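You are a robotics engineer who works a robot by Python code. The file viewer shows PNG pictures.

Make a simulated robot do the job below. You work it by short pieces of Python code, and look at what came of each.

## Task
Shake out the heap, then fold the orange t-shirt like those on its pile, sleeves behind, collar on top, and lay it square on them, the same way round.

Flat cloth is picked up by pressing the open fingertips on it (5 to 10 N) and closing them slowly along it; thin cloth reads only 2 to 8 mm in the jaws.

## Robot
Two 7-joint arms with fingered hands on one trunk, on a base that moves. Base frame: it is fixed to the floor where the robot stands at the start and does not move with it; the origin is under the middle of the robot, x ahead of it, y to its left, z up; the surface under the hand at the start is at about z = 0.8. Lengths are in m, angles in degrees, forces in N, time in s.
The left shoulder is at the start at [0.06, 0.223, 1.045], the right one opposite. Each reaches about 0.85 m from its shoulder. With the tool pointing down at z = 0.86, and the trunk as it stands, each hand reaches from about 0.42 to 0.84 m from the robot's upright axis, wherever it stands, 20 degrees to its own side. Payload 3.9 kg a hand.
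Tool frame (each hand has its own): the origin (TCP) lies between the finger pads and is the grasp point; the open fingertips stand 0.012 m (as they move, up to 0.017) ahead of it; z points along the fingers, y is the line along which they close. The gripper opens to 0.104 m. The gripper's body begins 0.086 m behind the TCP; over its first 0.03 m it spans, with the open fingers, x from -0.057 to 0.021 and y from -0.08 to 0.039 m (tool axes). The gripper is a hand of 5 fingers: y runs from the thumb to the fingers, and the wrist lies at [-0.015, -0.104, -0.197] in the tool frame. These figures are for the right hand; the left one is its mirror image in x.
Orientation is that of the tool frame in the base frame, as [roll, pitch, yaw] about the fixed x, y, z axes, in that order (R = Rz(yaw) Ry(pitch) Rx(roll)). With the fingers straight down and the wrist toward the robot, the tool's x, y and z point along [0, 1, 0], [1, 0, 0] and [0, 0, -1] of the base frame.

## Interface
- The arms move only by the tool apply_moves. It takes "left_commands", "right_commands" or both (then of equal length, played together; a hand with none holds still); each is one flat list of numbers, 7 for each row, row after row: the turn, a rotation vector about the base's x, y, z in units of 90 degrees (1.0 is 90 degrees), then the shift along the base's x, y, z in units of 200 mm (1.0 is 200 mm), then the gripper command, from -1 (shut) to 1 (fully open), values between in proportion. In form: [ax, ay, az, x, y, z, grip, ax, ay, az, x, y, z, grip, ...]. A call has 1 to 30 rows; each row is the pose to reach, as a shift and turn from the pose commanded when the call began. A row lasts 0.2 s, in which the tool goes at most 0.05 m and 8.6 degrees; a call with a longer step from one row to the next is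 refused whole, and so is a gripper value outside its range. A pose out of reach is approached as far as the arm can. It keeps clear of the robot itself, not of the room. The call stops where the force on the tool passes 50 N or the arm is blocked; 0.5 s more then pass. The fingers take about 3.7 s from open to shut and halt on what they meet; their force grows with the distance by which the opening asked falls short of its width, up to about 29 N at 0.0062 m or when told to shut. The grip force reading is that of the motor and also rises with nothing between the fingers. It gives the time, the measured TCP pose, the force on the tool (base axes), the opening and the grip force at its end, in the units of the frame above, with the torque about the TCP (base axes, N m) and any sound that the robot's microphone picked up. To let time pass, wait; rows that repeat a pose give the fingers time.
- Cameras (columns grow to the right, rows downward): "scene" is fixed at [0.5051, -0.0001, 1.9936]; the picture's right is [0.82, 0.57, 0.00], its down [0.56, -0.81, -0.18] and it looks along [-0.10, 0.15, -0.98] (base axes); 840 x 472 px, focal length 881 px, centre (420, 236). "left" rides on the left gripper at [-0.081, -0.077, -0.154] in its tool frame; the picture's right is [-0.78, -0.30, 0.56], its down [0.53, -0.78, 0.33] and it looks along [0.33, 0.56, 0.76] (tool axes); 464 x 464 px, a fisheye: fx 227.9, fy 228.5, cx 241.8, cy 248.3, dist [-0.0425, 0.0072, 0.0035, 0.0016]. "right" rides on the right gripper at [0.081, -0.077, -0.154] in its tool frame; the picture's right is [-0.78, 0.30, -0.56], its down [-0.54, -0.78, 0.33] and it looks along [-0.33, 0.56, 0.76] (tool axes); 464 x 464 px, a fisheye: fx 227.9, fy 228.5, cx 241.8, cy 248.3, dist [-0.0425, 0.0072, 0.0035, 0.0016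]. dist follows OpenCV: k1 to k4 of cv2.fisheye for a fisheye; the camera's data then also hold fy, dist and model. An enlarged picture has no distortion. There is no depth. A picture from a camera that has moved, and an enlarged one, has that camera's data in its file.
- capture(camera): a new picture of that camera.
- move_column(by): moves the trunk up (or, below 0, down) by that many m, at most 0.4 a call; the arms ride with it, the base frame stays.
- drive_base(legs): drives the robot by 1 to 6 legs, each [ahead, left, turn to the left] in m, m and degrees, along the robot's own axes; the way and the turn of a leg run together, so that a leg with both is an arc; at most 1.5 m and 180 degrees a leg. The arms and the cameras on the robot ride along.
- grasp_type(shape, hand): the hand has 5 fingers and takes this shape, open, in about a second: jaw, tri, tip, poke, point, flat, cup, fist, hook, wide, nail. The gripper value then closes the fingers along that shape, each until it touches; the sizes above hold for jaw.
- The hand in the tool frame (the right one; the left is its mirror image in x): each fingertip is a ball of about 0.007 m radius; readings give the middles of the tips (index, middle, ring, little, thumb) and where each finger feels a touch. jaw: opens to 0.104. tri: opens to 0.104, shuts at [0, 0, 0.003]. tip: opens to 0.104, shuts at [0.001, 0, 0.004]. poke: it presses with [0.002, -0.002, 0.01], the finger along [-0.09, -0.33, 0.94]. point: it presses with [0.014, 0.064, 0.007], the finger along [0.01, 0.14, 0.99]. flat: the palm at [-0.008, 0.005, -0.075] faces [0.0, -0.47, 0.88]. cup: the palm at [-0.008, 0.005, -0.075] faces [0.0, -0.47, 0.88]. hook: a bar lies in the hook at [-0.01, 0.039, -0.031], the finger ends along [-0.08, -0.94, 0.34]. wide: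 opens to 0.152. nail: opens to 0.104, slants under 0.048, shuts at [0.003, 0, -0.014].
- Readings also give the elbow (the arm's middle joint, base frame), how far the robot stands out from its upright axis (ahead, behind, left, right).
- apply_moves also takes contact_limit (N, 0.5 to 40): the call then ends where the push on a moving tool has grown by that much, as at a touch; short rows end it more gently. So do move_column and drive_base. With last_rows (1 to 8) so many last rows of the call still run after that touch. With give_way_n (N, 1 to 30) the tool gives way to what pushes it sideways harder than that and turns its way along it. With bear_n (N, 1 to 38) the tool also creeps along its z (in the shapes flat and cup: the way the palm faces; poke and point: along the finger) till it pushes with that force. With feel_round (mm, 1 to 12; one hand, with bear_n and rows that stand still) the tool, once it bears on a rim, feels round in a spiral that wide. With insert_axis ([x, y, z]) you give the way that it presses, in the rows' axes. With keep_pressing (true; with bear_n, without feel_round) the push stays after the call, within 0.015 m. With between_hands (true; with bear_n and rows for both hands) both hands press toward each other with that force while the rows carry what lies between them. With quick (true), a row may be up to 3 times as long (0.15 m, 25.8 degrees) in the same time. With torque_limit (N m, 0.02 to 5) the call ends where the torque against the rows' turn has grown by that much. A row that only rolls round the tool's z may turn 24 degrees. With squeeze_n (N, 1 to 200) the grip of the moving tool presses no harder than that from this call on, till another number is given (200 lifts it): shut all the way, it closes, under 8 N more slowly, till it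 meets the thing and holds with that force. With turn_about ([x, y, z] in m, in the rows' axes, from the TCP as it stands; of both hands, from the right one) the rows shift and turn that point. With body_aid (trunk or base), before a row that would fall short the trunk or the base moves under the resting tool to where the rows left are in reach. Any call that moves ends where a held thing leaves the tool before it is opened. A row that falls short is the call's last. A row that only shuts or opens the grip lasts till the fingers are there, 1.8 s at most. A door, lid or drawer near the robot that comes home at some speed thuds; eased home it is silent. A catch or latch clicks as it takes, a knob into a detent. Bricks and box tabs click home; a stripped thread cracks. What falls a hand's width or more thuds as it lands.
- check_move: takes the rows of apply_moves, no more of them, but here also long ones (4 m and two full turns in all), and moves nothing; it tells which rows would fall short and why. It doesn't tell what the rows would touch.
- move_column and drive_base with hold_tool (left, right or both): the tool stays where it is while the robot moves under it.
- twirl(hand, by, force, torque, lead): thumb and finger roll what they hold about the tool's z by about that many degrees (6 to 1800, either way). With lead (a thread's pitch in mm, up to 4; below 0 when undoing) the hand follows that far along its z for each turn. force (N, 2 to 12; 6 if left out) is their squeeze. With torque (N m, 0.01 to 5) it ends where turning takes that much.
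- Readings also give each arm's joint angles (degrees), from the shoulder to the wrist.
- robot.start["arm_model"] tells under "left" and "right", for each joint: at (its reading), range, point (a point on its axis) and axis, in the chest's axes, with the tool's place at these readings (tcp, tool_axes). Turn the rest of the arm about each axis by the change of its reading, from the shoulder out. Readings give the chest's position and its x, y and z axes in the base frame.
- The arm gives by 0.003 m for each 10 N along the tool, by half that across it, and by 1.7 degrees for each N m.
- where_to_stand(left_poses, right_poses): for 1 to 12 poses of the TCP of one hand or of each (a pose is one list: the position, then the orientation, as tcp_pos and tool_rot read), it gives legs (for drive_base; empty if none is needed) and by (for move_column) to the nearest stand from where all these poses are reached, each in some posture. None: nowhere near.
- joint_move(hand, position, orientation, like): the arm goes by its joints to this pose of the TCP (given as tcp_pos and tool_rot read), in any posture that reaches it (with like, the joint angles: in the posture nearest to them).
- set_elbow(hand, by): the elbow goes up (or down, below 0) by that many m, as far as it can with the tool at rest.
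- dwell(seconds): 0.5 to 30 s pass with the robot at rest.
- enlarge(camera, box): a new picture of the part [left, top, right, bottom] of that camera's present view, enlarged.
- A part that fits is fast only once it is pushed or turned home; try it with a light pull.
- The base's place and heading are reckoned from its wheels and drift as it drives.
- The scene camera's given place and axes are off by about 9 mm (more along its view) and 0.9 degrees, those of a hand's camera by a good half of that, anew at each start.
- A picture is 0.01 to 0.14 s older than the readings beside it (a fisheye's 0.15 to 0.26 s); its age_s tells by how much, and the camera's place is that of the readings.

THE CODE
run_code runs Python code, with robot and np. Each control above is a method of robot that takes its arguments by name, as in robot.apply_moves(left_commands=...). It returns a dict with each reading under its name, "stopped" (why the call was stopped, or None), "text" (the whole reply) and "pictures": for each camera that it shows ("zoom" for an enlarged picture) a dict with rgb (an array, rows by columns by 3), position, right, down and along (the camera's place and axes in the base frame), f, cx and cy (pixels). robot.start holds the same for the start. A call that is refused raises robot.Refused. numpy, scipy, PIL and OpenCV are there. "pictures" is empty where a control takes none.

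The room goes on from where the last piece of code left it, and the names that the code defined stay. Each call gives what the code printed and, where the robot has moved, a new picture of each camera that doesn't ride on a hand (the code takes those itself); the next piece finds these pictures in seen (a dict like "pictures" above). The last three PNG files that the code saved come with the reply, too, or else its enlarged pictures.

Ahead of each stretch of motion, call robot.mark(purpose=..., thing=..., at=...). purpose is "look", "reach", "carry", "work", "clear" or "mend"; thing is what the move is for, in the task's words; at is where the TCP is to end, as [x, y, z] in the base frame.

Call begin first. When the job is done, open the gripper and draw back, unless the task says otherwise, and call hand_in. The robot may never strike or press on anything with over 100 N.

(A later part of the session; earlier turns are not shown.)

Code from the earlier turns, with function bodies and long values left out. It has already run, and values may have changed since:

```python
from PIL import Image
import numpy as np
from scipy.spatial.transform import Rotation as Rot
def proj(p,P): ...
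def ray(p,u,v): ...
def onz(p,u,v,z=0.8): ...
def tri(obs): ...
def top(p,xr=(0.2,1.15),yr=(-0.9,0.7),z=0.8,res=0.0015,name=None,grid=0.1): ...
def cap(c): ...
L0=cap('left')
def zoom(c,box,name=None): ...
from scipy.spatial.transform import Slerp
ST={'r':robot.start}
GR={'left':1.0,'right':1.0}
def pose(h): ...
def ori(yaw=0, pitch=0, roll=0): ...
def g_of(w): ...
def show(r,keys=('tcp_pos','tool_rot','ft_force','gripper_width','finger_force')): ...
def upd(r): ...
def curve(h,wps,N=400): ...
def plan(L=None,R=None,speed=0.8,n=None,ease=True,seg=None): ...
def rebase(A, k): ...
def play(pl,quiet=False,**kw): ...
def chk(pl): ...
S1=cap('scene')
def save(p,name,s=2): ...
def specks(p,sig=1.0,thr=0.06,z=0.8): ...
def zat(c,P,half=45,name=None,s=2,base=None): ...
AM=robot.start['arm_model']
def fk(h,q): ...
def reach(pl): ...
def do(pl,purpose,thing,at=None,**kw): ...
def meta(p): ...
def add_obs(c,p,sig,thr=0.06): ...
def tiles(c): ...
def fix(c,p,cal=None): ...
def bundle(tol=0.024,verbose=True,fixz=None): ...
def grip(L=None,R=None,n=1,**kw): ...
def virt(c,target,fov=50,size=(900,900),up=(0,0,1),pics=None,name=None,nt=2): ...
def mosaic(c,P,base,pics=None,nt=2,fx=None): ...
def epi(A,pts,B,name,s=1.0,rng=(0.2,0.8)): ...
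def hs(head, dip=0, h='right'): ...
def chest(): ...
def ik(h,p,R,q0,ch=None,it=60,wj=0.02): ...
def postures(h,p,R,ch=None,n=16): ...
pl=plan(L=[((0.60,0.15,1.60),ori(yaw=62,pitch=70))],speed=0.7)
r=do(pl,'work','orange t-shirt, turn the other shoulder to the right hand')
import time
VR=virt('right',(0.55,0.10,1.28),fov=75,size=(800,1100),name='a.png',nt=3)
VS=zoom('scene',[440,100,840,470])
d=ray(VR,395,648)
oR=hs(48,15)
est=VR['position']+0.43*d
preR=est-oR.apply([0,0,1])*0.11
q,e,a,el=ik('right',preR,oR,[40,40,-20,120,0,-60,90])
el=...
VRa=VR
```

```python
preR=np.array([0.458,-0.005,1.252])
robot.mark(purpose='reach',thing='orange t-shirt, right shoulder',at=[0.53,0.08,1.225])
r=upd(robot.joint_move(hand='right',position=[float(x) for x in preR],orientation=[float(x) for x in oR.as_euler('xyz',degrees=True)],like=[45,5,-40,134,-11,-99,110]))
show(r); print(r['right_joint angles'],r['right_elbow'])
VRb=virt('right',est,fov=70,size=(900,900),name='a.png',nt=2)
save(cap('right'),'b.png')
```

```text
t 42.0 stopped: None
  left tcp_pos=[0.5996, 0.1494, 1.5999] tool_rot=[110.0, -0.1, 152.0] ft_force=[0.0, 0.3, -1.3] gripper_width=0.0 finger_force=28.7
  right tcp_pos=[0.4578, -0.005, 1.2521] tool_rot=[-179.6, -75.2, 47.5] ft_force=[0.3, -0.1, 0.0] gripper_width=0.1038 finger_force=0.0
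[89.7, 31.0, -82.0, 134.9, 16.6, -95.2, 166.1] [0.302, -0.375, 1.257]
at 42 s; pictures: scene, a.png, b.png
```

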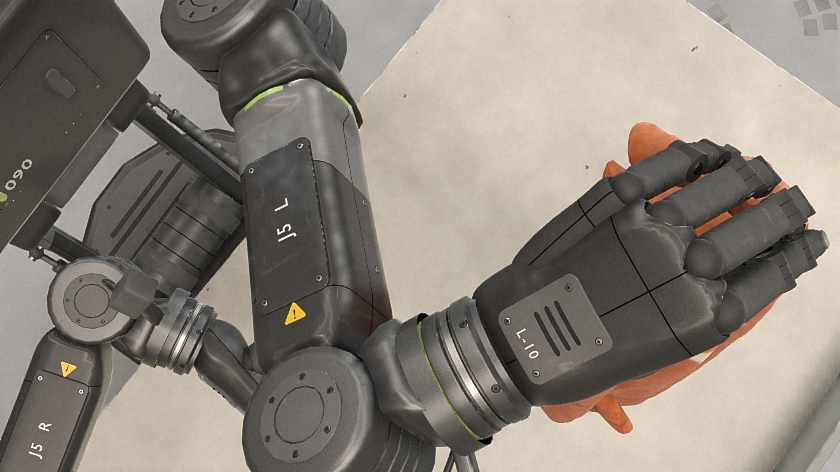

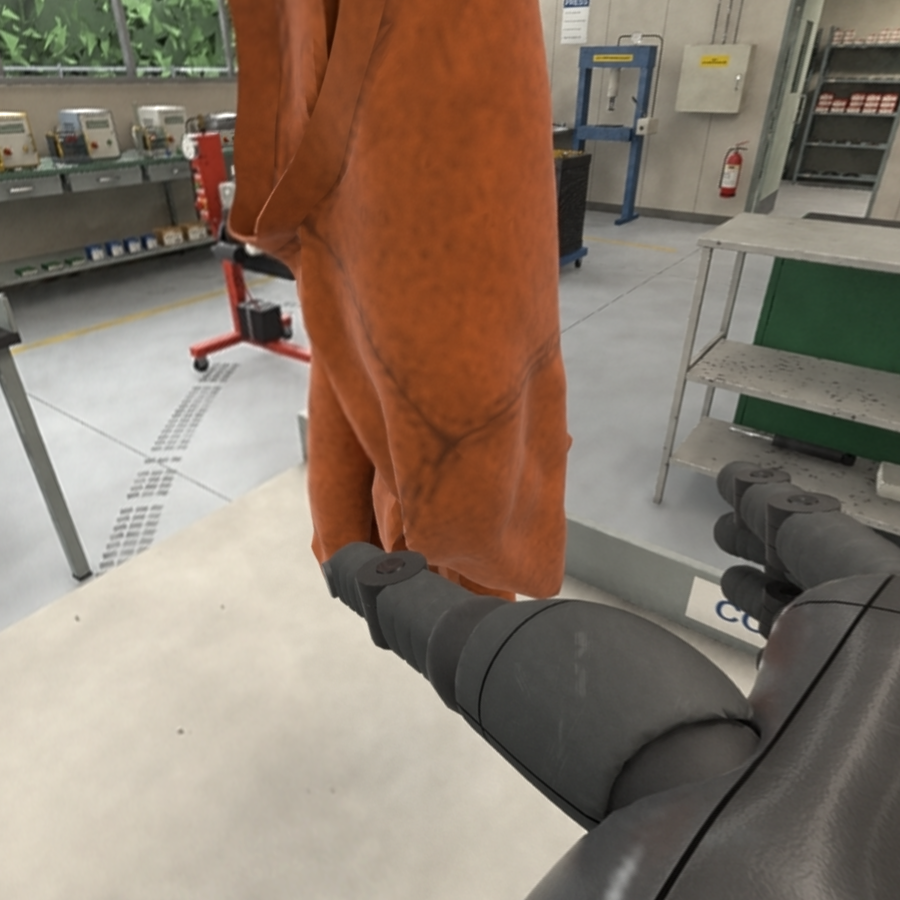

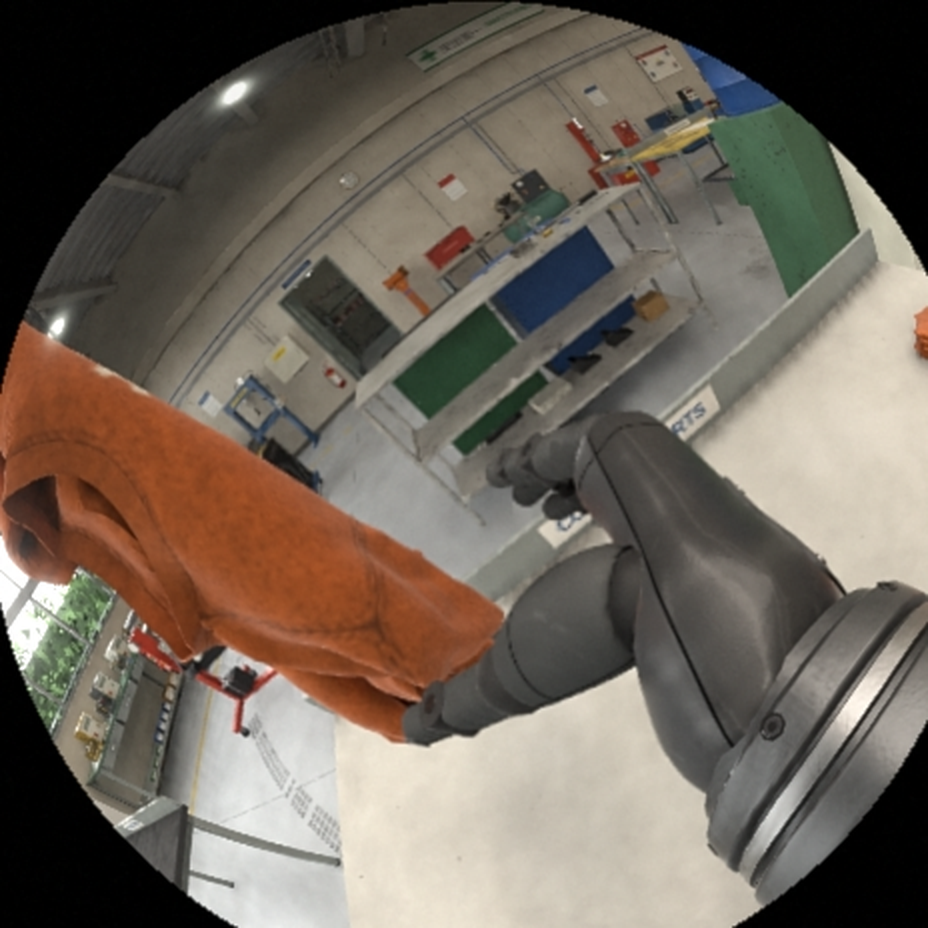

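```python
for nm,a,b in [('junction',(395,648),(447,443)),('neck',(330,515),(303,228)),('back seam',(370,705),(412,508)),('front seam',(465,620),(520,392)),('mid sh',(358,590),(372,345))]:
    print(nm,*tri([(VRa,*a),(VRb,*b)]))
J=tri([(VRa,395,648),(VRb,447,443)])[0]
oR2=hs(50,15)
G2=J+oR2.apply([0,0,1])*0.022+np.array([0,0,0.004])
print(G2,proj(VRb,G2),proj(VRa,G2))
pl=plan(R=[(G2,oR2,g_of(0.085))],speed=0.5); print(reach(pl))
```

```text
junction [0.53064356 0.08313712 1.22195006] [0.00043201840429016064, 0.0004320184042904139]
neck [0.55208748 0.17700872 1.3020938 ] [0.0009651991531069532, 0.0009651991531069135]
back seam [0.5229575  0.09794201 1.18542771] [8.99843270057418e-05, 8.998432700566323e-05]
front seam [0.57440567 0.06789329 1.23506976] [0.0016230804596947554, 0.0016230804596946726]
mid sh [0.54547567 0.13554325 1.2525702 ] [0.0007675632139203009, 0.0007675632139200293]
[0.54430304 0.09941585 1.22025604] [433.01202881 425.53762899] [394.06442134 644.27850107]
(True, 'every row is in reach')
at 42 s; pictures: scene
```

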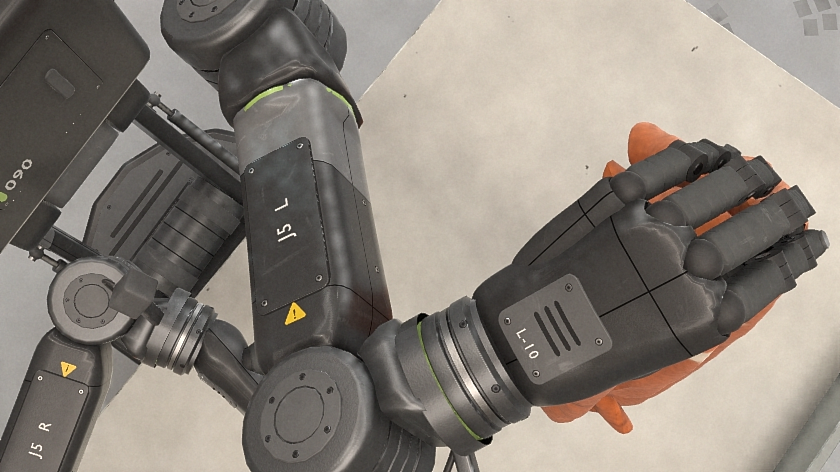

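```python
oR2=hs(46,15)
G2=J+0.028*np.array([np.cos(np.radians(40)),np.sin(np.radians(40)),0])+[0,0,0.002]
pl=plan(R=[(G2,oR2,g_of(0.095))],speed=0.5)
r=do(pl,'reach','orange t-shirt, right shoulder')
V1=virt('right',G2,fov=70,size=(800,800),name='a.png',nt=1)
print(r['right_joint angles'])
```

```text
t 44.8 stopped: None
  left tcp_pos=[0.5997, 0.1507, 1.5999] tool_rot=[110.1, 0.0, 151.9] ft_force=[0.1, 0.2, -1.1] gripper_width=0.0 finger_force=28.9
  right tcp_pos=[0.5524, 0.101, 1.2238] tool_rot=[180.0, -74.7, 46.4] ft_force=[0.2, -0.1, 0.5] gripper_width=0.0952 finger_force=0.0
[73.0, 8.8, -71.0, 104.7, 0.8, -87.1, 150.0]
at 45 s; pictures: scene, a.png
```

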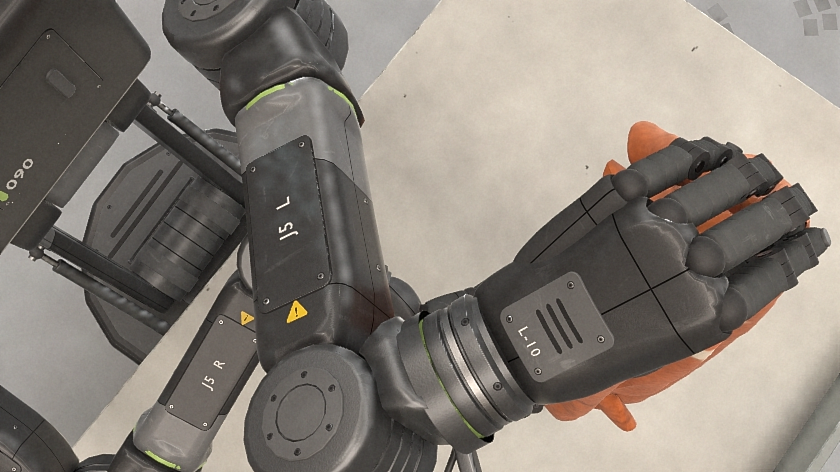

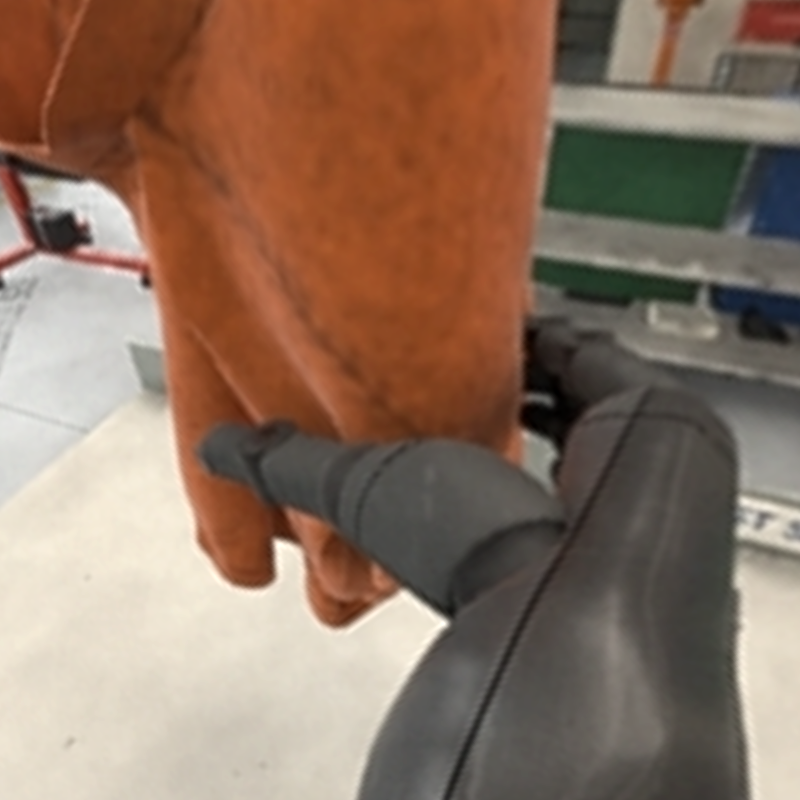

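```python
r=grip(R=-1,n=3); print(r.get('right_touch'),r['right_fingertips'])
V1=virt('right',G2,fov=70,size=(800,800),name='a.png',nt=2)
```

```text
t 46.7 stopped: None
  left tcp_pos=[0.5997, 0.1505, 1.5999] tool_rot=[110.1, 0.0, 151.9] ft_force=[-0.2, 0.0, -1.2] gripper_width=0.0 finger_force=28.8
  right tcp_pos=[0.5523, 0.1011, 1.2237] tool_rot=[180.0, -74.7, 46.4] ft_force=[0.3, 0.0, 0.4] gripper_width=0.013 finger_force=29.5
None [[0.0059, 0.0111, 0.0037], [-0.0114, 0.0088, 0.0017], [-0.0259, 0.0087, 0.0008], [-0.0434, 0.0098, -0.013], [0.0032, -0.0041, -0.0021]]
at 47 s; pictures: scene, a.png
```

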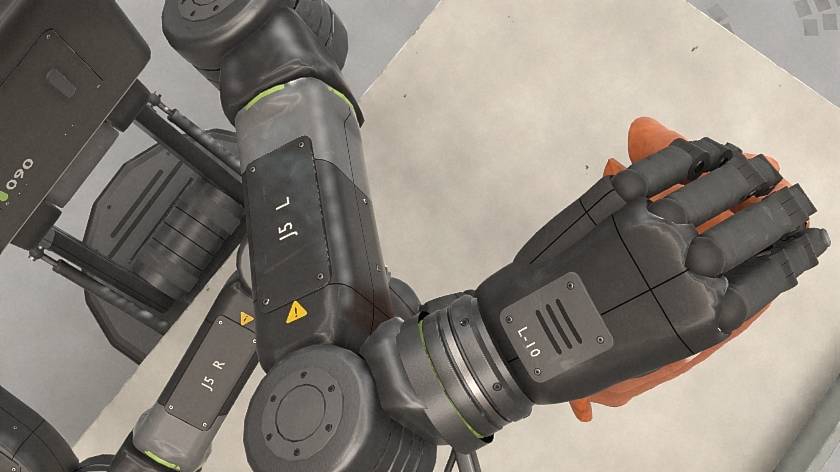

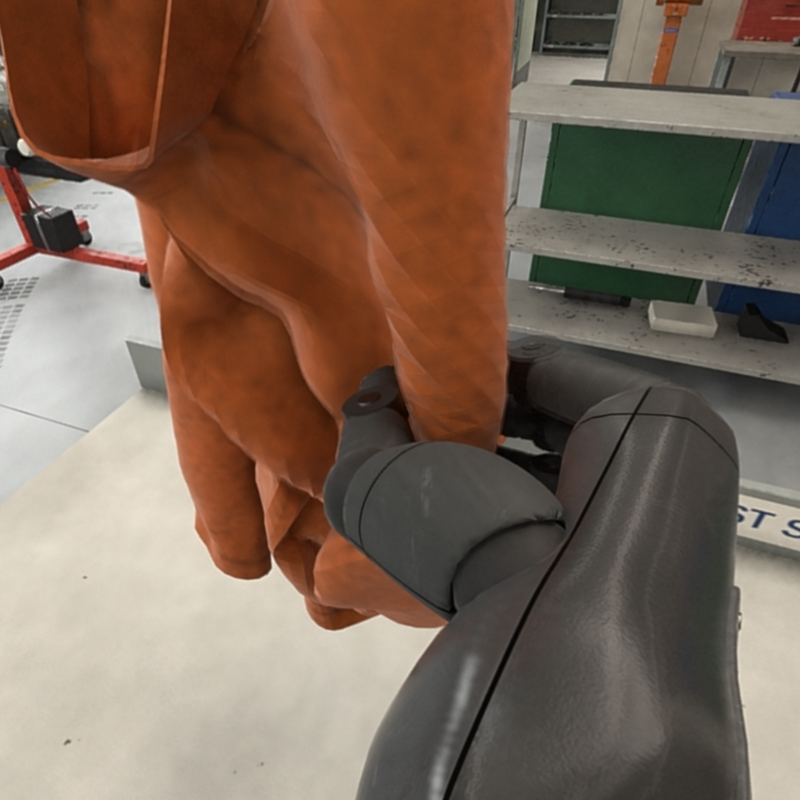

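```python
def slerp(a,b,t): return Slerp([0,1],Rot.concatenate([a,b]))(t)
pL,oL0=pose('left'); pR,oR0=pose('right')
def spread(zf,pit,yw,D=0.375):
    Lw=[];Rw=[]
    for t,th in [(0.33,36),(0.66,64),(1,90)]:
        l=pL+(np.array([0.56,0.19,zf])-pL)*t
        off=np.array([-0.047*(1-t),-np.sin(np.radians(th))*D,-np.cos(np.radians(th))*D]); off*=D/np.linalg.norm(off)
        Lw.append((l,slerp(oL0,ori(yaw=-yw,pitch=pit),min(1,t*1.15)))); Rw.append((l+off,slerp(oR0,ori(yaw=yw,pitch=pit),t)))
    return plan(L=Lw,R=Rw,speed=0.8)
for zf,pit,yw in [(1.52,55,15),(1.50,40,20),(1.50,30,25),(1.52,45,30)]:
    pl=spread(zf,pit,yw); print(zf,pit,yw,len(pl['left']),reach(pl), np.linalg.norm(pL+pl['left'][:,3:6]*.2-pR-pl['right'][:,3:6]*.2,axis=1).max())
```

```text
1.52 55 15 15 (True, 'every row is in reach') 0.3813956940200592
1.5 40 20 15 (True, 'every row is in reach') 0.381417075959688
1.5 30 25 15 (True, 'every row is in reach') 0.381429113502106
1.52 45 30 15 (True, 'every row is in reach') 0.381436144606274
at 49 s; pictures: scene
```

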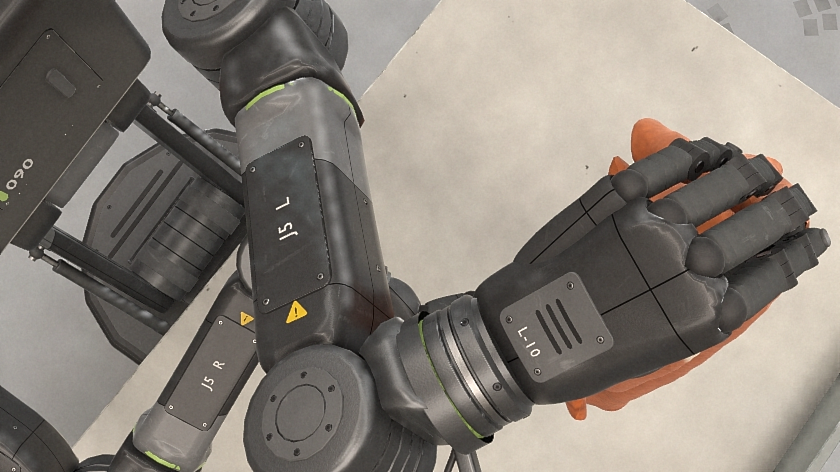

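```python
pl=spread(1.52,30,18)
r=do(pl,'work','orange t-shirt, spread by the shoulders'); print(r['left_joint angles'],r['right_joint angles'])
time.sleep(1.0)
VL=virt('left',(0.56,-0.02,1.25),fov=110,size=(900,900),name='a.png',nt=2)
VR=virt('right',(0.56,0.02,1.25),fov=110,size=(900,900),name='b.png',nt=2)
```

```text
t 52.5 stopped: None
  left tcp_pos=[0.5597, 0.1899, 1.5201] tool_rot=[149.9, 0.0, 71.9] ft_force=[0.4, -0.5, -0.7] gripper_width=0.0 finger_force=29.1
  right tcp_pos=[0.5607, -0.1846, 1.5201] tool_rot=[149.6, -0.1, 108.1] ft_force=[0.7, 0.4, -1.1] gripper_width=0.0006 finger_force=29.3
[114.9, 32.0, -49.8, 71.4, 68.0, -84.1, 18.6] [122.2, 35.5, -64.9, 71.7, 77.5, -76.2, 21.7]
at 54 s; pictures: scene, a.png, b.png
```

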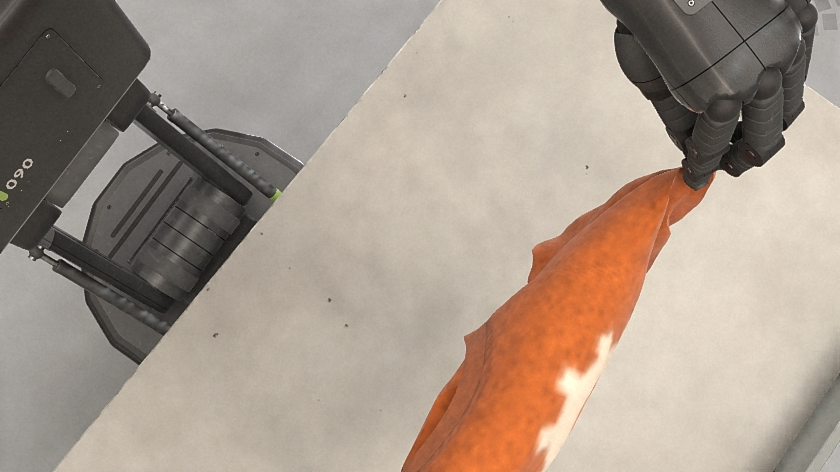

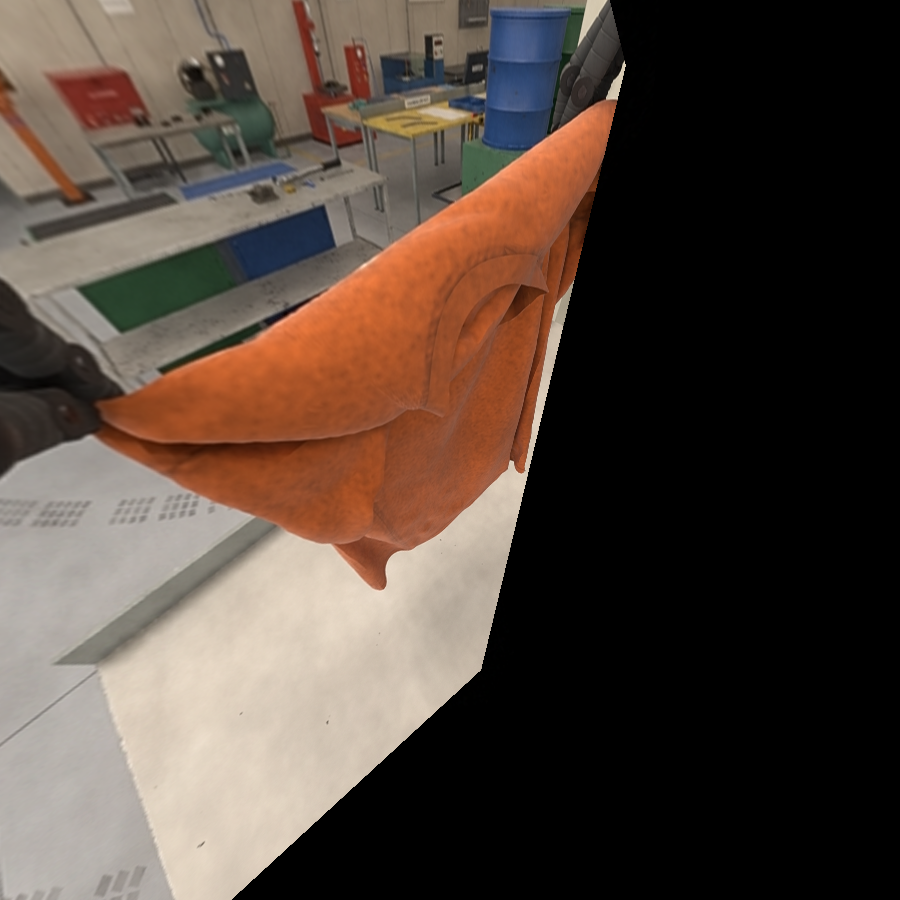

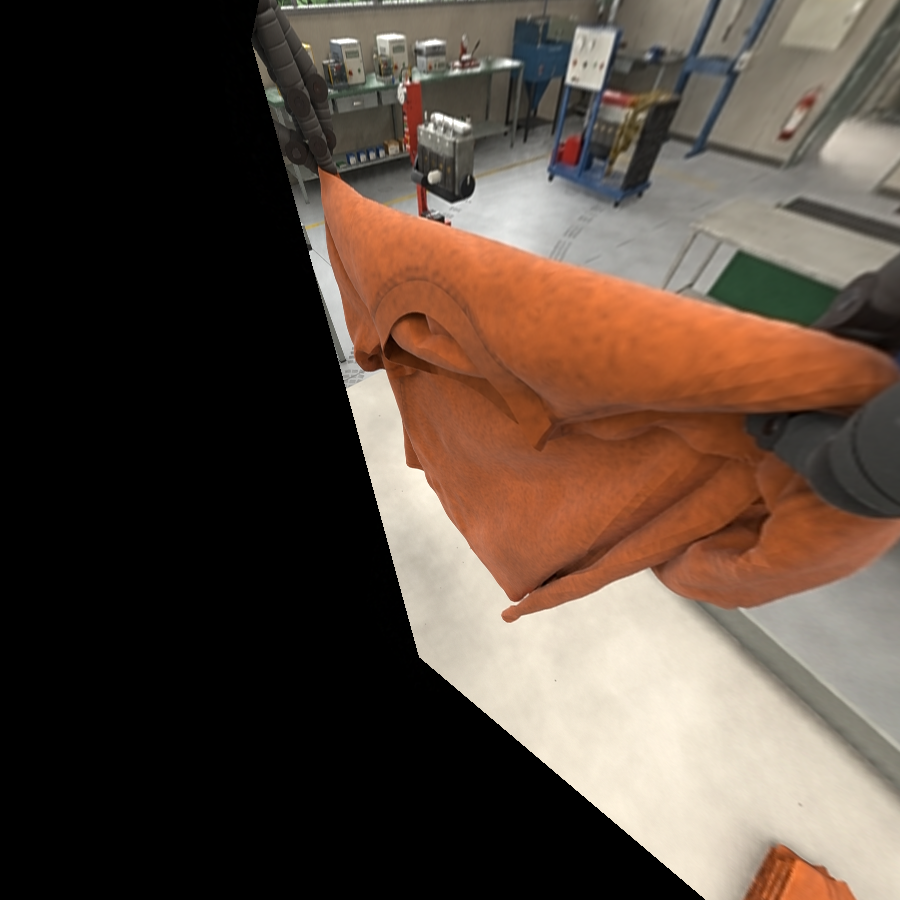

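```python
def rowsfor(h,poses):
    p0,R0=pose(h); A=[]
    for p,R in poses: A.append(np.r_[(R*R0.inv()).as_rotvec()/(np.pi/2),(np.array(p)-p0)/0.2,GR[h]])
    return np.array(A)
seq=[(0.04,0.06,12),(0.04,0.06,12),(-0.03,-0.05,-4),(-0.03,-0.05,-4),(0.04,0.06,12),(0.04,0.06,12),(-0.03,-0.05,-4),(-0.03,-0.05,-4),(0,0,0)]
pl={}
for h,s in (('left',1),('right',-1)):
    p0,R0=pose(h)
    pl[h]=rowsfor(h,[(p0+[dx,-s*0.004,dz],Rot.from_euler('y',-dp,degrees=True)*R0) for dx,dz,dp in seq])
r=do(pl,'work','orange t-shirt, shake out',quick=True)
time.sleep(2.0)
VL=virt('left',(0.56,0.05,1.25),fov=100,size=(900,900),name='a.png',nt=2)
VR=virt('right',(0.56,-0.05,1.25),fov=100,size=(900,900),name='b.png',nt=2)
```

```text
t 57.2 stopped: None
  left tcp_pos=[0.5604, 0.1857, 1.5197] tool_rot=[150.1, -0.1, 71.7] ft_force=[0.2, -0.5, -0.5] gripper_width=0.0 finger_force=28.9
  right tcp_pos=[0.5621, -0.1807, 1.5194] tool_rot=[149.8, 0.0, 108.1] ft_force=[0.4, -0.1, -0.8] gripper_width=0.0006 finger_force=29.4
at 60 s; pictures: scene, a.png, b.png
```

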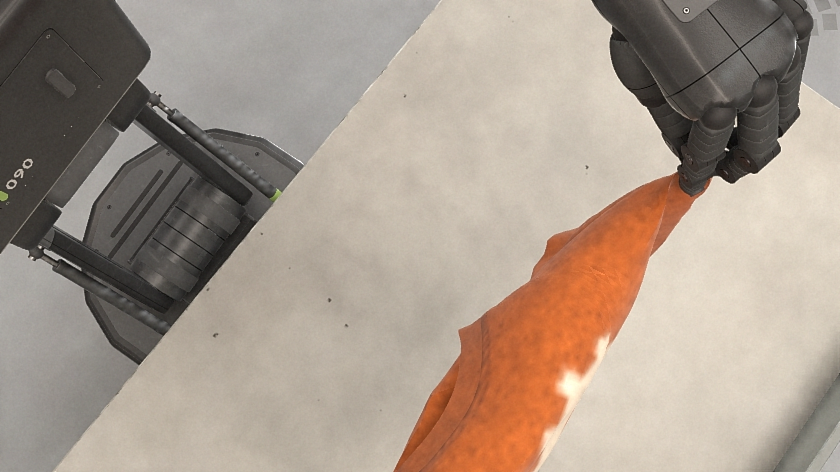

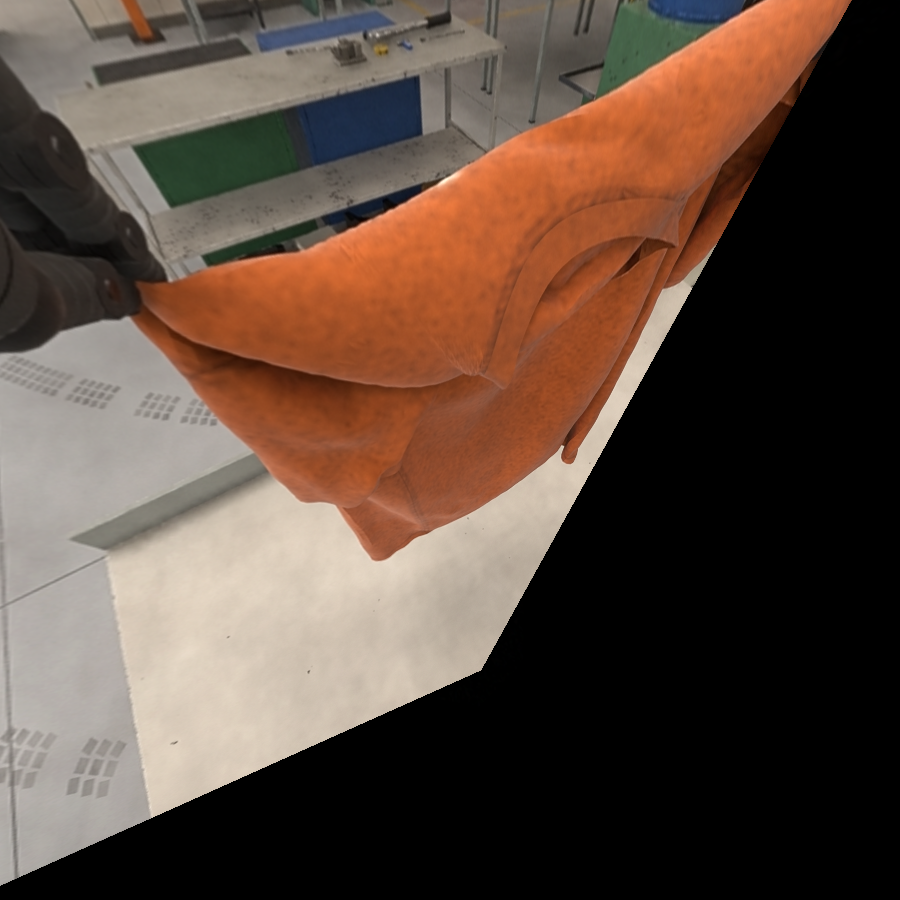

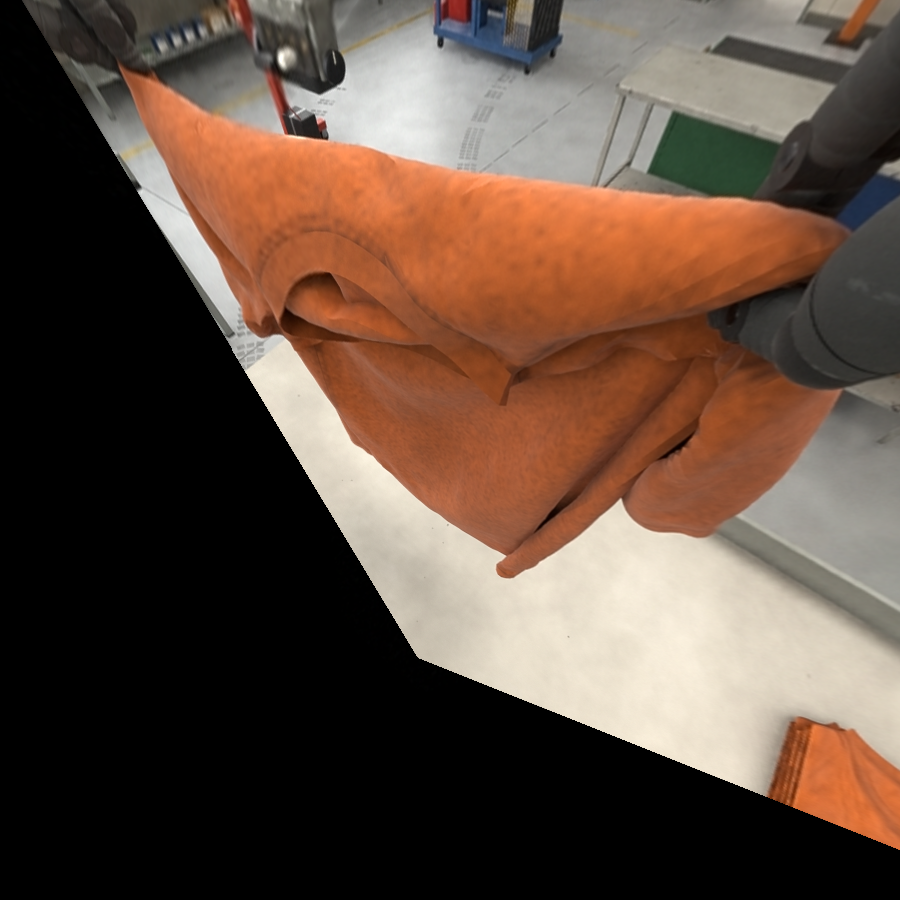

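```python
for nm,a,b in [('hem R',(570,462),(508,573)),('hem R2',(563,447),(510,553)),('collar R',(677,245),(504,402)),('collar L',(502,387),(283,333))]:
    print(nm,*tri([(VL,*a),(VR,*b)]))
r=ST['r']; print(r['text'])
```

```text
hem R [ 0.52587929 -0.17423062  1.02346236] [0.0042068809457235685, 0.004206880945723916]
hem R2 [ 0.54411361 -0.16150653  1.06250063] [0.0035547273981072405, 0.0035547273981073333]
collar R [ 0.51962922 -0.11180793  1.44191869] [0.00042873063817686747, 0.0004287306381769555]
collar L [0.50287917 0.04978314 1.41884519] [0.0017192137654142043, 0.0017192137654141564]
time_s: 57.2
left_tcp_pos: [0.5604, 0.1857, 1.5197]
left_tool_rot: [150.1, -0.1, 71.7]
left_ft_force: [0.2, -0.5, -0.5]
left_torque: [0.04, 0.03, 0.04]
left_gripper_width: 0.0
left_finger_force: 28.9
left_shape: jaw
left_fingertips: [[-0.0069, 0.0022, 0.0039], [0.0113, 0.001, 0.0044], [0.0266, 0.0007, 0.001], [0.0425, 0.0008, -0.0118], [0.0025, -0.0013, 0.0018]]
left_joint angles: [114.3, 31.0, -48.6, 71.3, 66.8, -84.9, 18.5]
left_elbow: [0.268, 0.379, 1.386]
right_tcp_pos: [0.5621, -0.1807, 1.5194]
right_tool_rot: [149.8, 0.0, 108.1]
right_ft_force: [0.4, -0.1, -0.8]
right_torque: [0.04, 0.03, 0.06]
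right_gripper_width: 0.0006
right_finger_force: 29.4
right_shape: jaw
right_fingertips: [[0.0071, 0.0089, 0.0051], [-0.0058, 0.0064, 0.0044], [-0.028, 0.0002, 0.0001], [-0.0432, 0.0016, -0.0118], [0.0053, -0.0059, 0.0002]]
right_joint angles: [122.0, 34.9, -64.5, 71.4, 77.0, -76.5, 21.9]
right_elbow: [0.243, -0.395, 1.41]
left joints allow a turn about the tool's z of: [60.0, -100.0]
right joints allow a turn about the tool's z of: [100.0, -60.0]
trunk travel left (down, up): [-0.37, 0.021]
robot x, y, heading: [-0.0031, -0.0031, 0.0]
stands out: [0.59, 0.32, 0.46, 0.47]
chest position: [-0.0265, -0.0, 1.2552]
chest axes: [[1.0, 0.0, -0.0047], [0.0, 1.0, 0.0], [0.0047, 0.0, 1.0]]
at 60 s; pictures: none, as the robot has not moved
```

```python
S=fix('scene',S1)
for z in (0.15,0.25):
    print([np.round(onz(S,u,v,z)[:2],2) for u,v in [(215,128),(265,138),(302,165),(160,143),(105,180),(86,240),(88,300),(105,340),(140,365)]])
for u,v in [(445,0),(360,97),(258,222),(140,368),(55,470),(690,3),(838,107),(780,470),(838,372)]: print(np.round(onz(S,u,v,0.8)[:2],3),end=' ')
print()
Image.fromarray(L0['rgb'][280:464,80:300]).resize((880,736),Image.LANCZOS).save('a.png')
def chest_at(dz,bx=0,by=0,hd=0):
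    # dz: trunk height change from start (0..0.22); linear between two readings, extrapolated
    t=dz/0.204; c=np.array([0.0223+(-0.0296-0.0223)*t,0,1.0515+dz]); pit=max(0,10.1*(1-t))
    Rz=Rot.from_euler('z',hd,degrees=True)
    return Rz.apply(c)+[bx,by,0],(Rz*Rot.from_euler('y',pit,degrees=True)).as_matrix()
def tst(h,p,o,ch,q0=None,pr=True):
    q,e,a,el=ik(h,p,o,q0 if q0 is not None else [70,40,-60,90,20,-60,50],ch)
    if pr: print(h,np.round(p,2),'OK ' if e<0.002 and a<1 else 'BAD',np.round(q),round(e,3),round(a,1),np.round(el,2))
    return q,e,a
for (y,z,dz) in [(0.18,1.36,0.2),(-0.05,1.15,0.2),(-0.05,0.95,0.0),(-0.15,0.83,0.0)]:
    for yl,yr in [(-60,-30),(-45,0)]:
        print(y,z,dz,yl,yr)
        tst('left',(0.77,y,z),ori(yaw=yl,pitch=40),chest_at(dz)); tst('right',(0.41,y,z),ori(yaw=yr,pitch=10),chest_at(dz))
```

```text
[array([-0.18,  0.23]), array([-0.08,  0.27]), array([0.02, 0.27]), array([-0.26,  0.13]), array([-0.31,  0.  ]), array([-0.26, -0.12]), array([-0.18, -0.22]), array([-0.1 , -0.27]), array([-0.01, -0.27])]
[array([-0.14,  0.21]), array([-0.05,  0.26]), array([0.05, 0.25]), array([-0.22,  0.13]), array([-0.26,  0.  ]), array([-0.22, -0.12]), array([-0.14, -0.21]), array([-0.07, -0.25]), array([ 0.02, -0.26])]
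[0.221 0.488] [0.203 0.299] [0.19  0.072] [ 0.176 -0.178] [ 0.164 -0.345] [0.517 0.683] [0.771 0.665] [0.952 0.187] [0.953 0.341] 
0.18 1.36 0.2 -60 -30
left [0.77 0.18 1.36] BAD [103.  13. -45.   6. 114. -71. -69.] 0.067 3.8 [0.32 0.28 1.34]
right [0.41 0.18 1.36] BAD [ 139.  -22.  -95.   42.   92. -109.   92.] 0.066 7.2 [ 0.21 -0.08  1.47]
0.18 1.36 0.2 -45 0
left [0.77 0.18 1.36] BAD [105.  10. -45.   3. 106. -61. -62.] 0.035 0.3 [0.32 0.27 1.35]
right [0.41 0.18 1.36] OK  [133. -14. -84.  66.  83. -95.  79.] 0.0 0.0 [ 0.24 -0.13  1.47]
-0.05 1.15 0.2 -60 -30
left [ 0.77 -0.05  1.15] BAD [ 79.  -2. -43.  22. 109. -45. -70.] 0.05 1.7 [0.33 0.2  1.2 ]
right [ 0.41 -0.05  1.15] OK  [ 126.   13. -109.  117.   80.  -96.  128.] 0.0 0.0 [ 0.28 -0.28  1.43]
-0.05 1.15 0.2 -45 0
left [ 0.77 -0.05  1.15] BAD [ 85.  -7. -44.  10. 107. -34. -66.] 0.004 0.3 [0.33 0.17 1.24]
right [ 0.41 -0.05  1.15] OK  [105.  29. -89. 127.  59. -95.  96.] 0.0 0.0 [ 0.29 -0.37  1.33]
-0.05 0.95 0.0 -60 -30
left [ 0.77 -0.05  0.95] OK  [ 91.  -0. -45.  23. 110. -48. -67.] 0.0 0.0 [0.39 0.21 1.01]
right [ 0.41 -0.05  0.95] OK  [ 141.   11. -107.  124.   87.  -96.  136.] 0.0 0.0 [ 0.31 -0.27  1.25]
-0.05 0.95 0.0 -45 0
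left [ 0.77 -0.05  0.95] OK  [ 91.  12. -70.  51.  94. -22. -23.] 0.0 0.0 [0.38 0.27 1.  ]
right [ 0.41 -0.05  0.95] OK  [125.  28. -94. 135.  66. -94. 107.] 0.0 0.0 [ 0.33 -0.36  1.17]
-0.15 0.83 0.0 -60 -30
left [ 0.77 -0.15  0.83] BAD [  91.  -17. -144.    3.   44.   40.   87.] 0.038 0.9 [0.36 0.11 0.98]
right [ 0.41 -0.15  0.83] OK  [ 115.   30. -114.  139.   55. -105.  138.] 0.0 0.0 [ 0.35 -0.37  1.11]
-0.15 0.83 0.0 -45 0
left [ 0.77 -0.15  0.83] OK  [  91.  -11. -114.   20.   27.   14.   78.] 0.0 0.0 [0.37 0.14 0.99]
right [ 0.41 -0.15  0.83] BAD [ 74.  50. -73. 143.  30. -99.  83.] 0.017 3.0 [ 0.26 -0.46  0.95]
at 60 s; pictures: a.png
```

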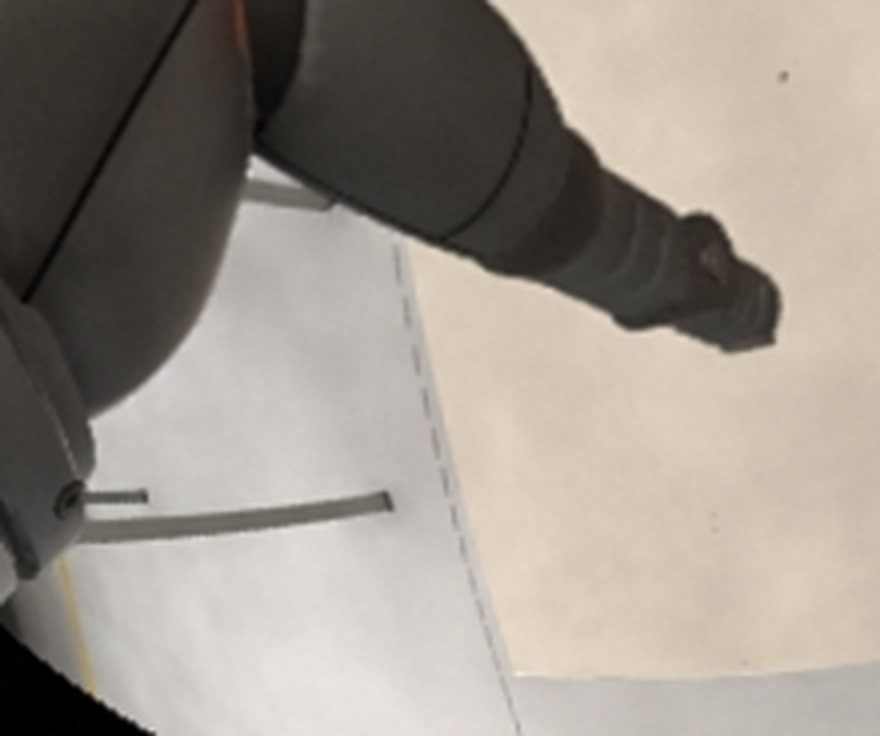

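```python
def wr(h,p,o):
    w=np.array([-0.015 if h=='right' else 0.015,-0.104,-0.197]); return np.array(p)+o.apply(w)
def sh(h,ch): return ch[0]+ch[1]@np.array([0.0381,0.222 if h=='left' else -0.224,0])
for hd in (0,-25,-45):
  for dz in (0.2,0.1):
    ch=chest_at(dz,-0.02,0,hd); print('hd',hd,'dz',dz)
    for z in (1.33,1.08,0.835):
        s=''
        for y in np.arange(0.3,-0.61,-0.1):
            okL=any(tst('left',(0.735,y,z),ori(yaw=yl,pitch=pt),ch,pr=False)[1]<0.002 and np.linalg.norm(wr('left',(0.735,y,z),ori(yaw=yl,pitch=pt))-sh('left',ch))<0.615 for yl,pt in [(-45,40)])
            okR=any(tst('right',(0.37,y,z),ori(yaw=yl,pitch=pt),ch,pr=False)[1]<0.002 and 0.26<np.linalg.norm(wr('right',(0.37,y,z),ori(yaw=yl,pitch=pt))-sh('right',ch))<0.615 for yl,pt in [(-25,25)])
            s+=f" {y:+.1f}:{'L' if okL else '-'}{'R' if okR else '-'}"
        print('  ',z,s)
```

```text
hd 0 dz 0.2
   1.33  +0.3:-- +0.2:-- +0.1:-R -0.0:-R -0.1:-R -0.2:-R -0.3:-R -0.4:-R -0.5:-R -0.6:-R
   1.08  +0.3:-- +0.2:-- +0.1:-- -0.0:-R -0.1:-R -0.2:-- -0.3:-- -0.4:-- -0.5:-R -0.6:-R
   0.835  +0.3:-- +0.2:-- +0.1:-R -0.0:-R -0.1:-R -0.2:-R -0.3:-R -0.4:-R -0.5:-R -0.6:-R
hd 0 dz 0.1
   1.33  +0.3:-- +0.2:-- +0.1:-R -0.0:-R -0.1:-R -0.2:-R -0.3:-R -0.4:-R -0.5:-R -0.6:-R
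   1.08  +0.3:-- +0.2:L- +0.1:LR -0.0:LR -0.1:LR -0.2:-- -0.3:-- -0.4:-- -0.5:-R -0.6:-R
   0.835  +0.3:-- +0.2:-- +0.1:-R -0.0:-R -0.1:-R -0.2:-R -0.3:-- -0.4:-R -0.5:-R -0.6:-R
hd -25 dz 0.2
   1.33  +0.3:L- +0.2:L- +0.1:L- -0.0:LR -0.1:LR -0.2:LR -0.3:-R -0.4:-R -0.5:-R -0.6:-R
   1.08  +0.3:L- +0.2:L- +0.1:L- -0.0:L- -0.1:L- -0.2:LR -0.3:-R -0.4:-R -0.5:-R -0.6:-R
   0.835  +0.3:-- +0.2:-- +0.1:-- -0.0:-R -0.1:-R -0.2:-R -0.3:-R -0.4:-R -0.5:-R -0.6:-R
hd -25 dz 0.1
   1.33  +0.3:-- +0.2:L- +0.1:L- -0.0:LR -0.1:LR -0.2:LR -0.3:-R -0.4:-R -0.5:-R -0.6:-R
   1.08  +0.3:L- +0.2:L- +0.1:L- -0.0:LR -0.1:LR -0.2:LR -0.3:LR -0.4:-R -0.5:-R -0.6:-R
   0.835  +0.3:L- +0.2:L- +0.1:L- -0.0:LR -0.1:LR -0.2:LR -0.3:-R -0.4:-R -0.5:-R -0.6:-R
hd -45 dz 0.2
   1.33  +0.3:L- +0.2:L- +0.1:L- -0.0:LR -0.1:LR -0.2:LR -0.3:LR -0.4:-R -0.5:-R -0.6:-R
   1.08  +0.3:L- +0.2:L- +0.1:L- -0.0:L- -0.1:LR -0.2:LR -0.3:LR -0.4:LR -0.5:-R -0.6:-R
   0.835  +0.3:-- +0.2:-- +0.1:L- -0.0:LR -0.1:LR -0.2:LR -0.3:-R -0.4:-R -0.5:-R -0.6:-R
hd -45 dz 0.1
   1.33  +0.3:L- +0.2:L- +0.1:L- -0.0:LR -0.1:LR -0.2:LR -0.3:LR -0.4:-R -0.5:-R -0.6:-R
   1.08  +0.3:L- +0.2:L- +0.1:L- -0.0:L- -0.1:LR -0.2:LR -0.3:LR -0.4:LR -0.5:-R -0.6:-R
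   0.835  +0.3:L- +0.2:-- +0.1:-- -0.0:LR -0.1:LR -0.2:LR -0.3:LR -0.4:-R -0.5:-R -0.6:-R
at 60 s; pictures: none, as the robot has not moved
```

```python
def P6(p,o): return [float(x) for x in p]+[float(x) for x in o.as_euler('xyz',degrees=True)]
def xc(y): return 0.535+0.062*y
def sweep(y,z,yl,pl_,yr,pr_): return ((xc(y)-0.21,y+0.013,z),ori(yaw=yl,pitch=pl_)),((xc(y)+0.155,y-0.01,z),ori(yaw=yr,pitch=pr_))
for y0,y1 in [(-0.15,0.40),(-0.15,0.2)]:
    W=[sweep(y0,1.35,0,40,35,50),sweep((y0+y1)/2+0.03,1.09,25,30,50,45),sweep(y1,0.84,50,25,65,40)]
    print(robot.where_to_stand(left_poses=[P6(*w[0]) for w in W],right_poses=[P6(*w[1]) for w in W])['text'])
W=[sweep(-0.15,1.35,0,40,35,50),sweep(0.15,1.08,25,30,50,45),sweep(0.40,0.84,50,25,65,40)]
for hd,bx,by,dz in [(45,-0.03,-0.1,0.05),(45,-0.03,-0.05,0.05),(55,-0.03,-0.1,0.05),(35,-0.02,0.0,0.05),(45,-0.03,-0.05,0.0)]:
    ch=chest_at(dz,bx,by,hd); print(hd,bx,by,dz,[(round(np.linalg.norm(wr('left',*w[0])-sh('left',ch)),2),round(np.linalg.norm(wr('right',*w[1])-sh('right',ch)),2)) for w in W], np.round(ch[1].T@(wr('left',*W[0][0])-ch[0]),2))
```

```text
legs: [[0.0, -0.15, 0.0], [0.0, 0.0, 60.0]]
by: -0.2
legs: [[0.0, -0.075, 0.0], [0.0, 0.0, 30.0]]
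by: -0.2
45 -0.03 -0.1 0.05 [(np.float64(0.48), np.float64(0.47)), (np.float64(0.33), np.float64(0.46)), (np.float64(0.44), np.float64(0.66))] [ 0.03 -0.11  0.34]
45 -0.03 -0.05 0.05 [(np.float64(0.5), np.float64(0.48)), (np.float64(0.33), np.float64(0.44)), (np.float64(0.42), np.float64(0.63))] [-0.01 -0.15  0.33]
55 -0.03 -0.1 0.05 [(np.float64(0.49), np.float64(0.46)), (np.float64(0.36), np.float64(0.43)), (np.float64(0.48), np.float64(0.63))] [ 0.01 -0.13  0.34]
35 -0.02 0.0 0.05 [(np.float64(0.52), np.float64(0.49)), (np.float64(0.31), np.float64(0.45)), (np.float64(0.36), np.float64(0.63))] [-0.02 -0.17  0.33]
45 -0.03 -0.05 0.0 [(np.float64(0.54), np.float64(0.51)), (np.float64(0.34), np.float64(0.44)), (np.float64(0.4), np.float64(0.61))] [-0.04 -0.15  0.38]
at 61 s; pictures: scene
```

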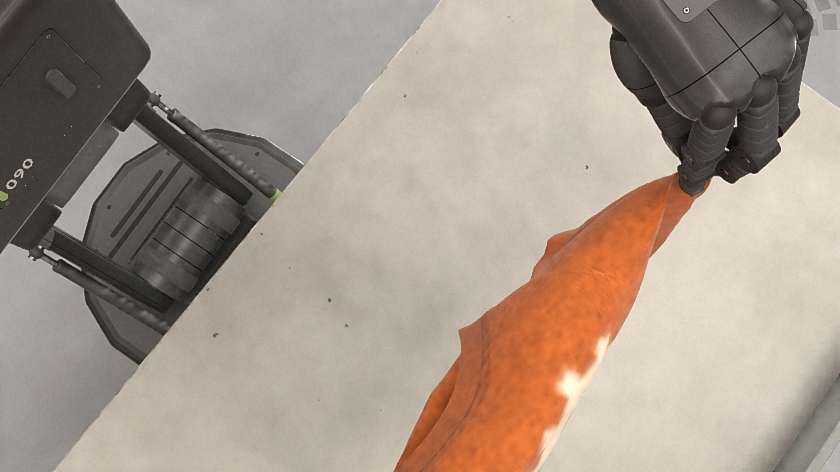

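```python
def base():
    b=ST['r']['robot x, y, heading']; return np.array([b[0],b[1],0.]),b[2]
def remap(wps,B):
    b,hd=base(); Rz=Rot.from_euler('z',hd-B[2],degrees=True)
    return [(Rz.apply(np.array(w[0])-[B[0],B[1],0])+b,Rz*w[1])+tuple(w[2:]) for w in wps]
def sweep(y,z,yl,pl_,yr,pr_,dx=0): return ((xc(y)-0.21+dx,y+0.013,z),ori(yaw=yl,pitch=pl_)),((xc(y)+0.155+dx,y-0.01,z),ori(yaw=yr,pitch=pr_))
for B in [(-0.06,-0.36,50),(-0.06,-0.36,40),(-0.06,-0.40,50)]:
  for ylS,plS in [(25,25),(10,35)]:
    W=[sweep(-0.09,1.38,ylS,plS,45,50,0.02),sweep(0.08,1.13,35,25,50,50,0.01)]
    pl=plan(L=remap([w[0] for w in W],B),R=remap([w[1] for w in W],B))
    print(B,ylS,plS,len(pl['left']),reach(pl)[1][:330])
```

```text
(-0.06, -0.36, 50) 25 25 28 every row is in reach
(-0.06, -0.36, 50) 10 35 28 every row is in reach
(-0.06, -0.36, 40) 25 25 24 right hand would fall short: row 23, 24 (row 23: the arm is stretched; short by 0.012 m and 0.0 degrees; the last pose is in reach with the trunk moved by -0.05 m; with body_aid the robot looks for a place from which the rows are in reach)
(-0.06, -0.36, 40) 10 35 24 right hand would fall short: row 23, 24 (row 23: the arm is stretched; short by 0.012 m and 0.0 degrees; the last pose is in reach with the trunk moved by -0.05 m; with body_aid the robot looks for a place from which the rows are in reach)
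(-0.06, -0.4, 50) 25 25 26 every row is in reach
(-0.06, -0.4, 50) 10 35 26 every row is in reach
at 61 s; pictures: scene
```

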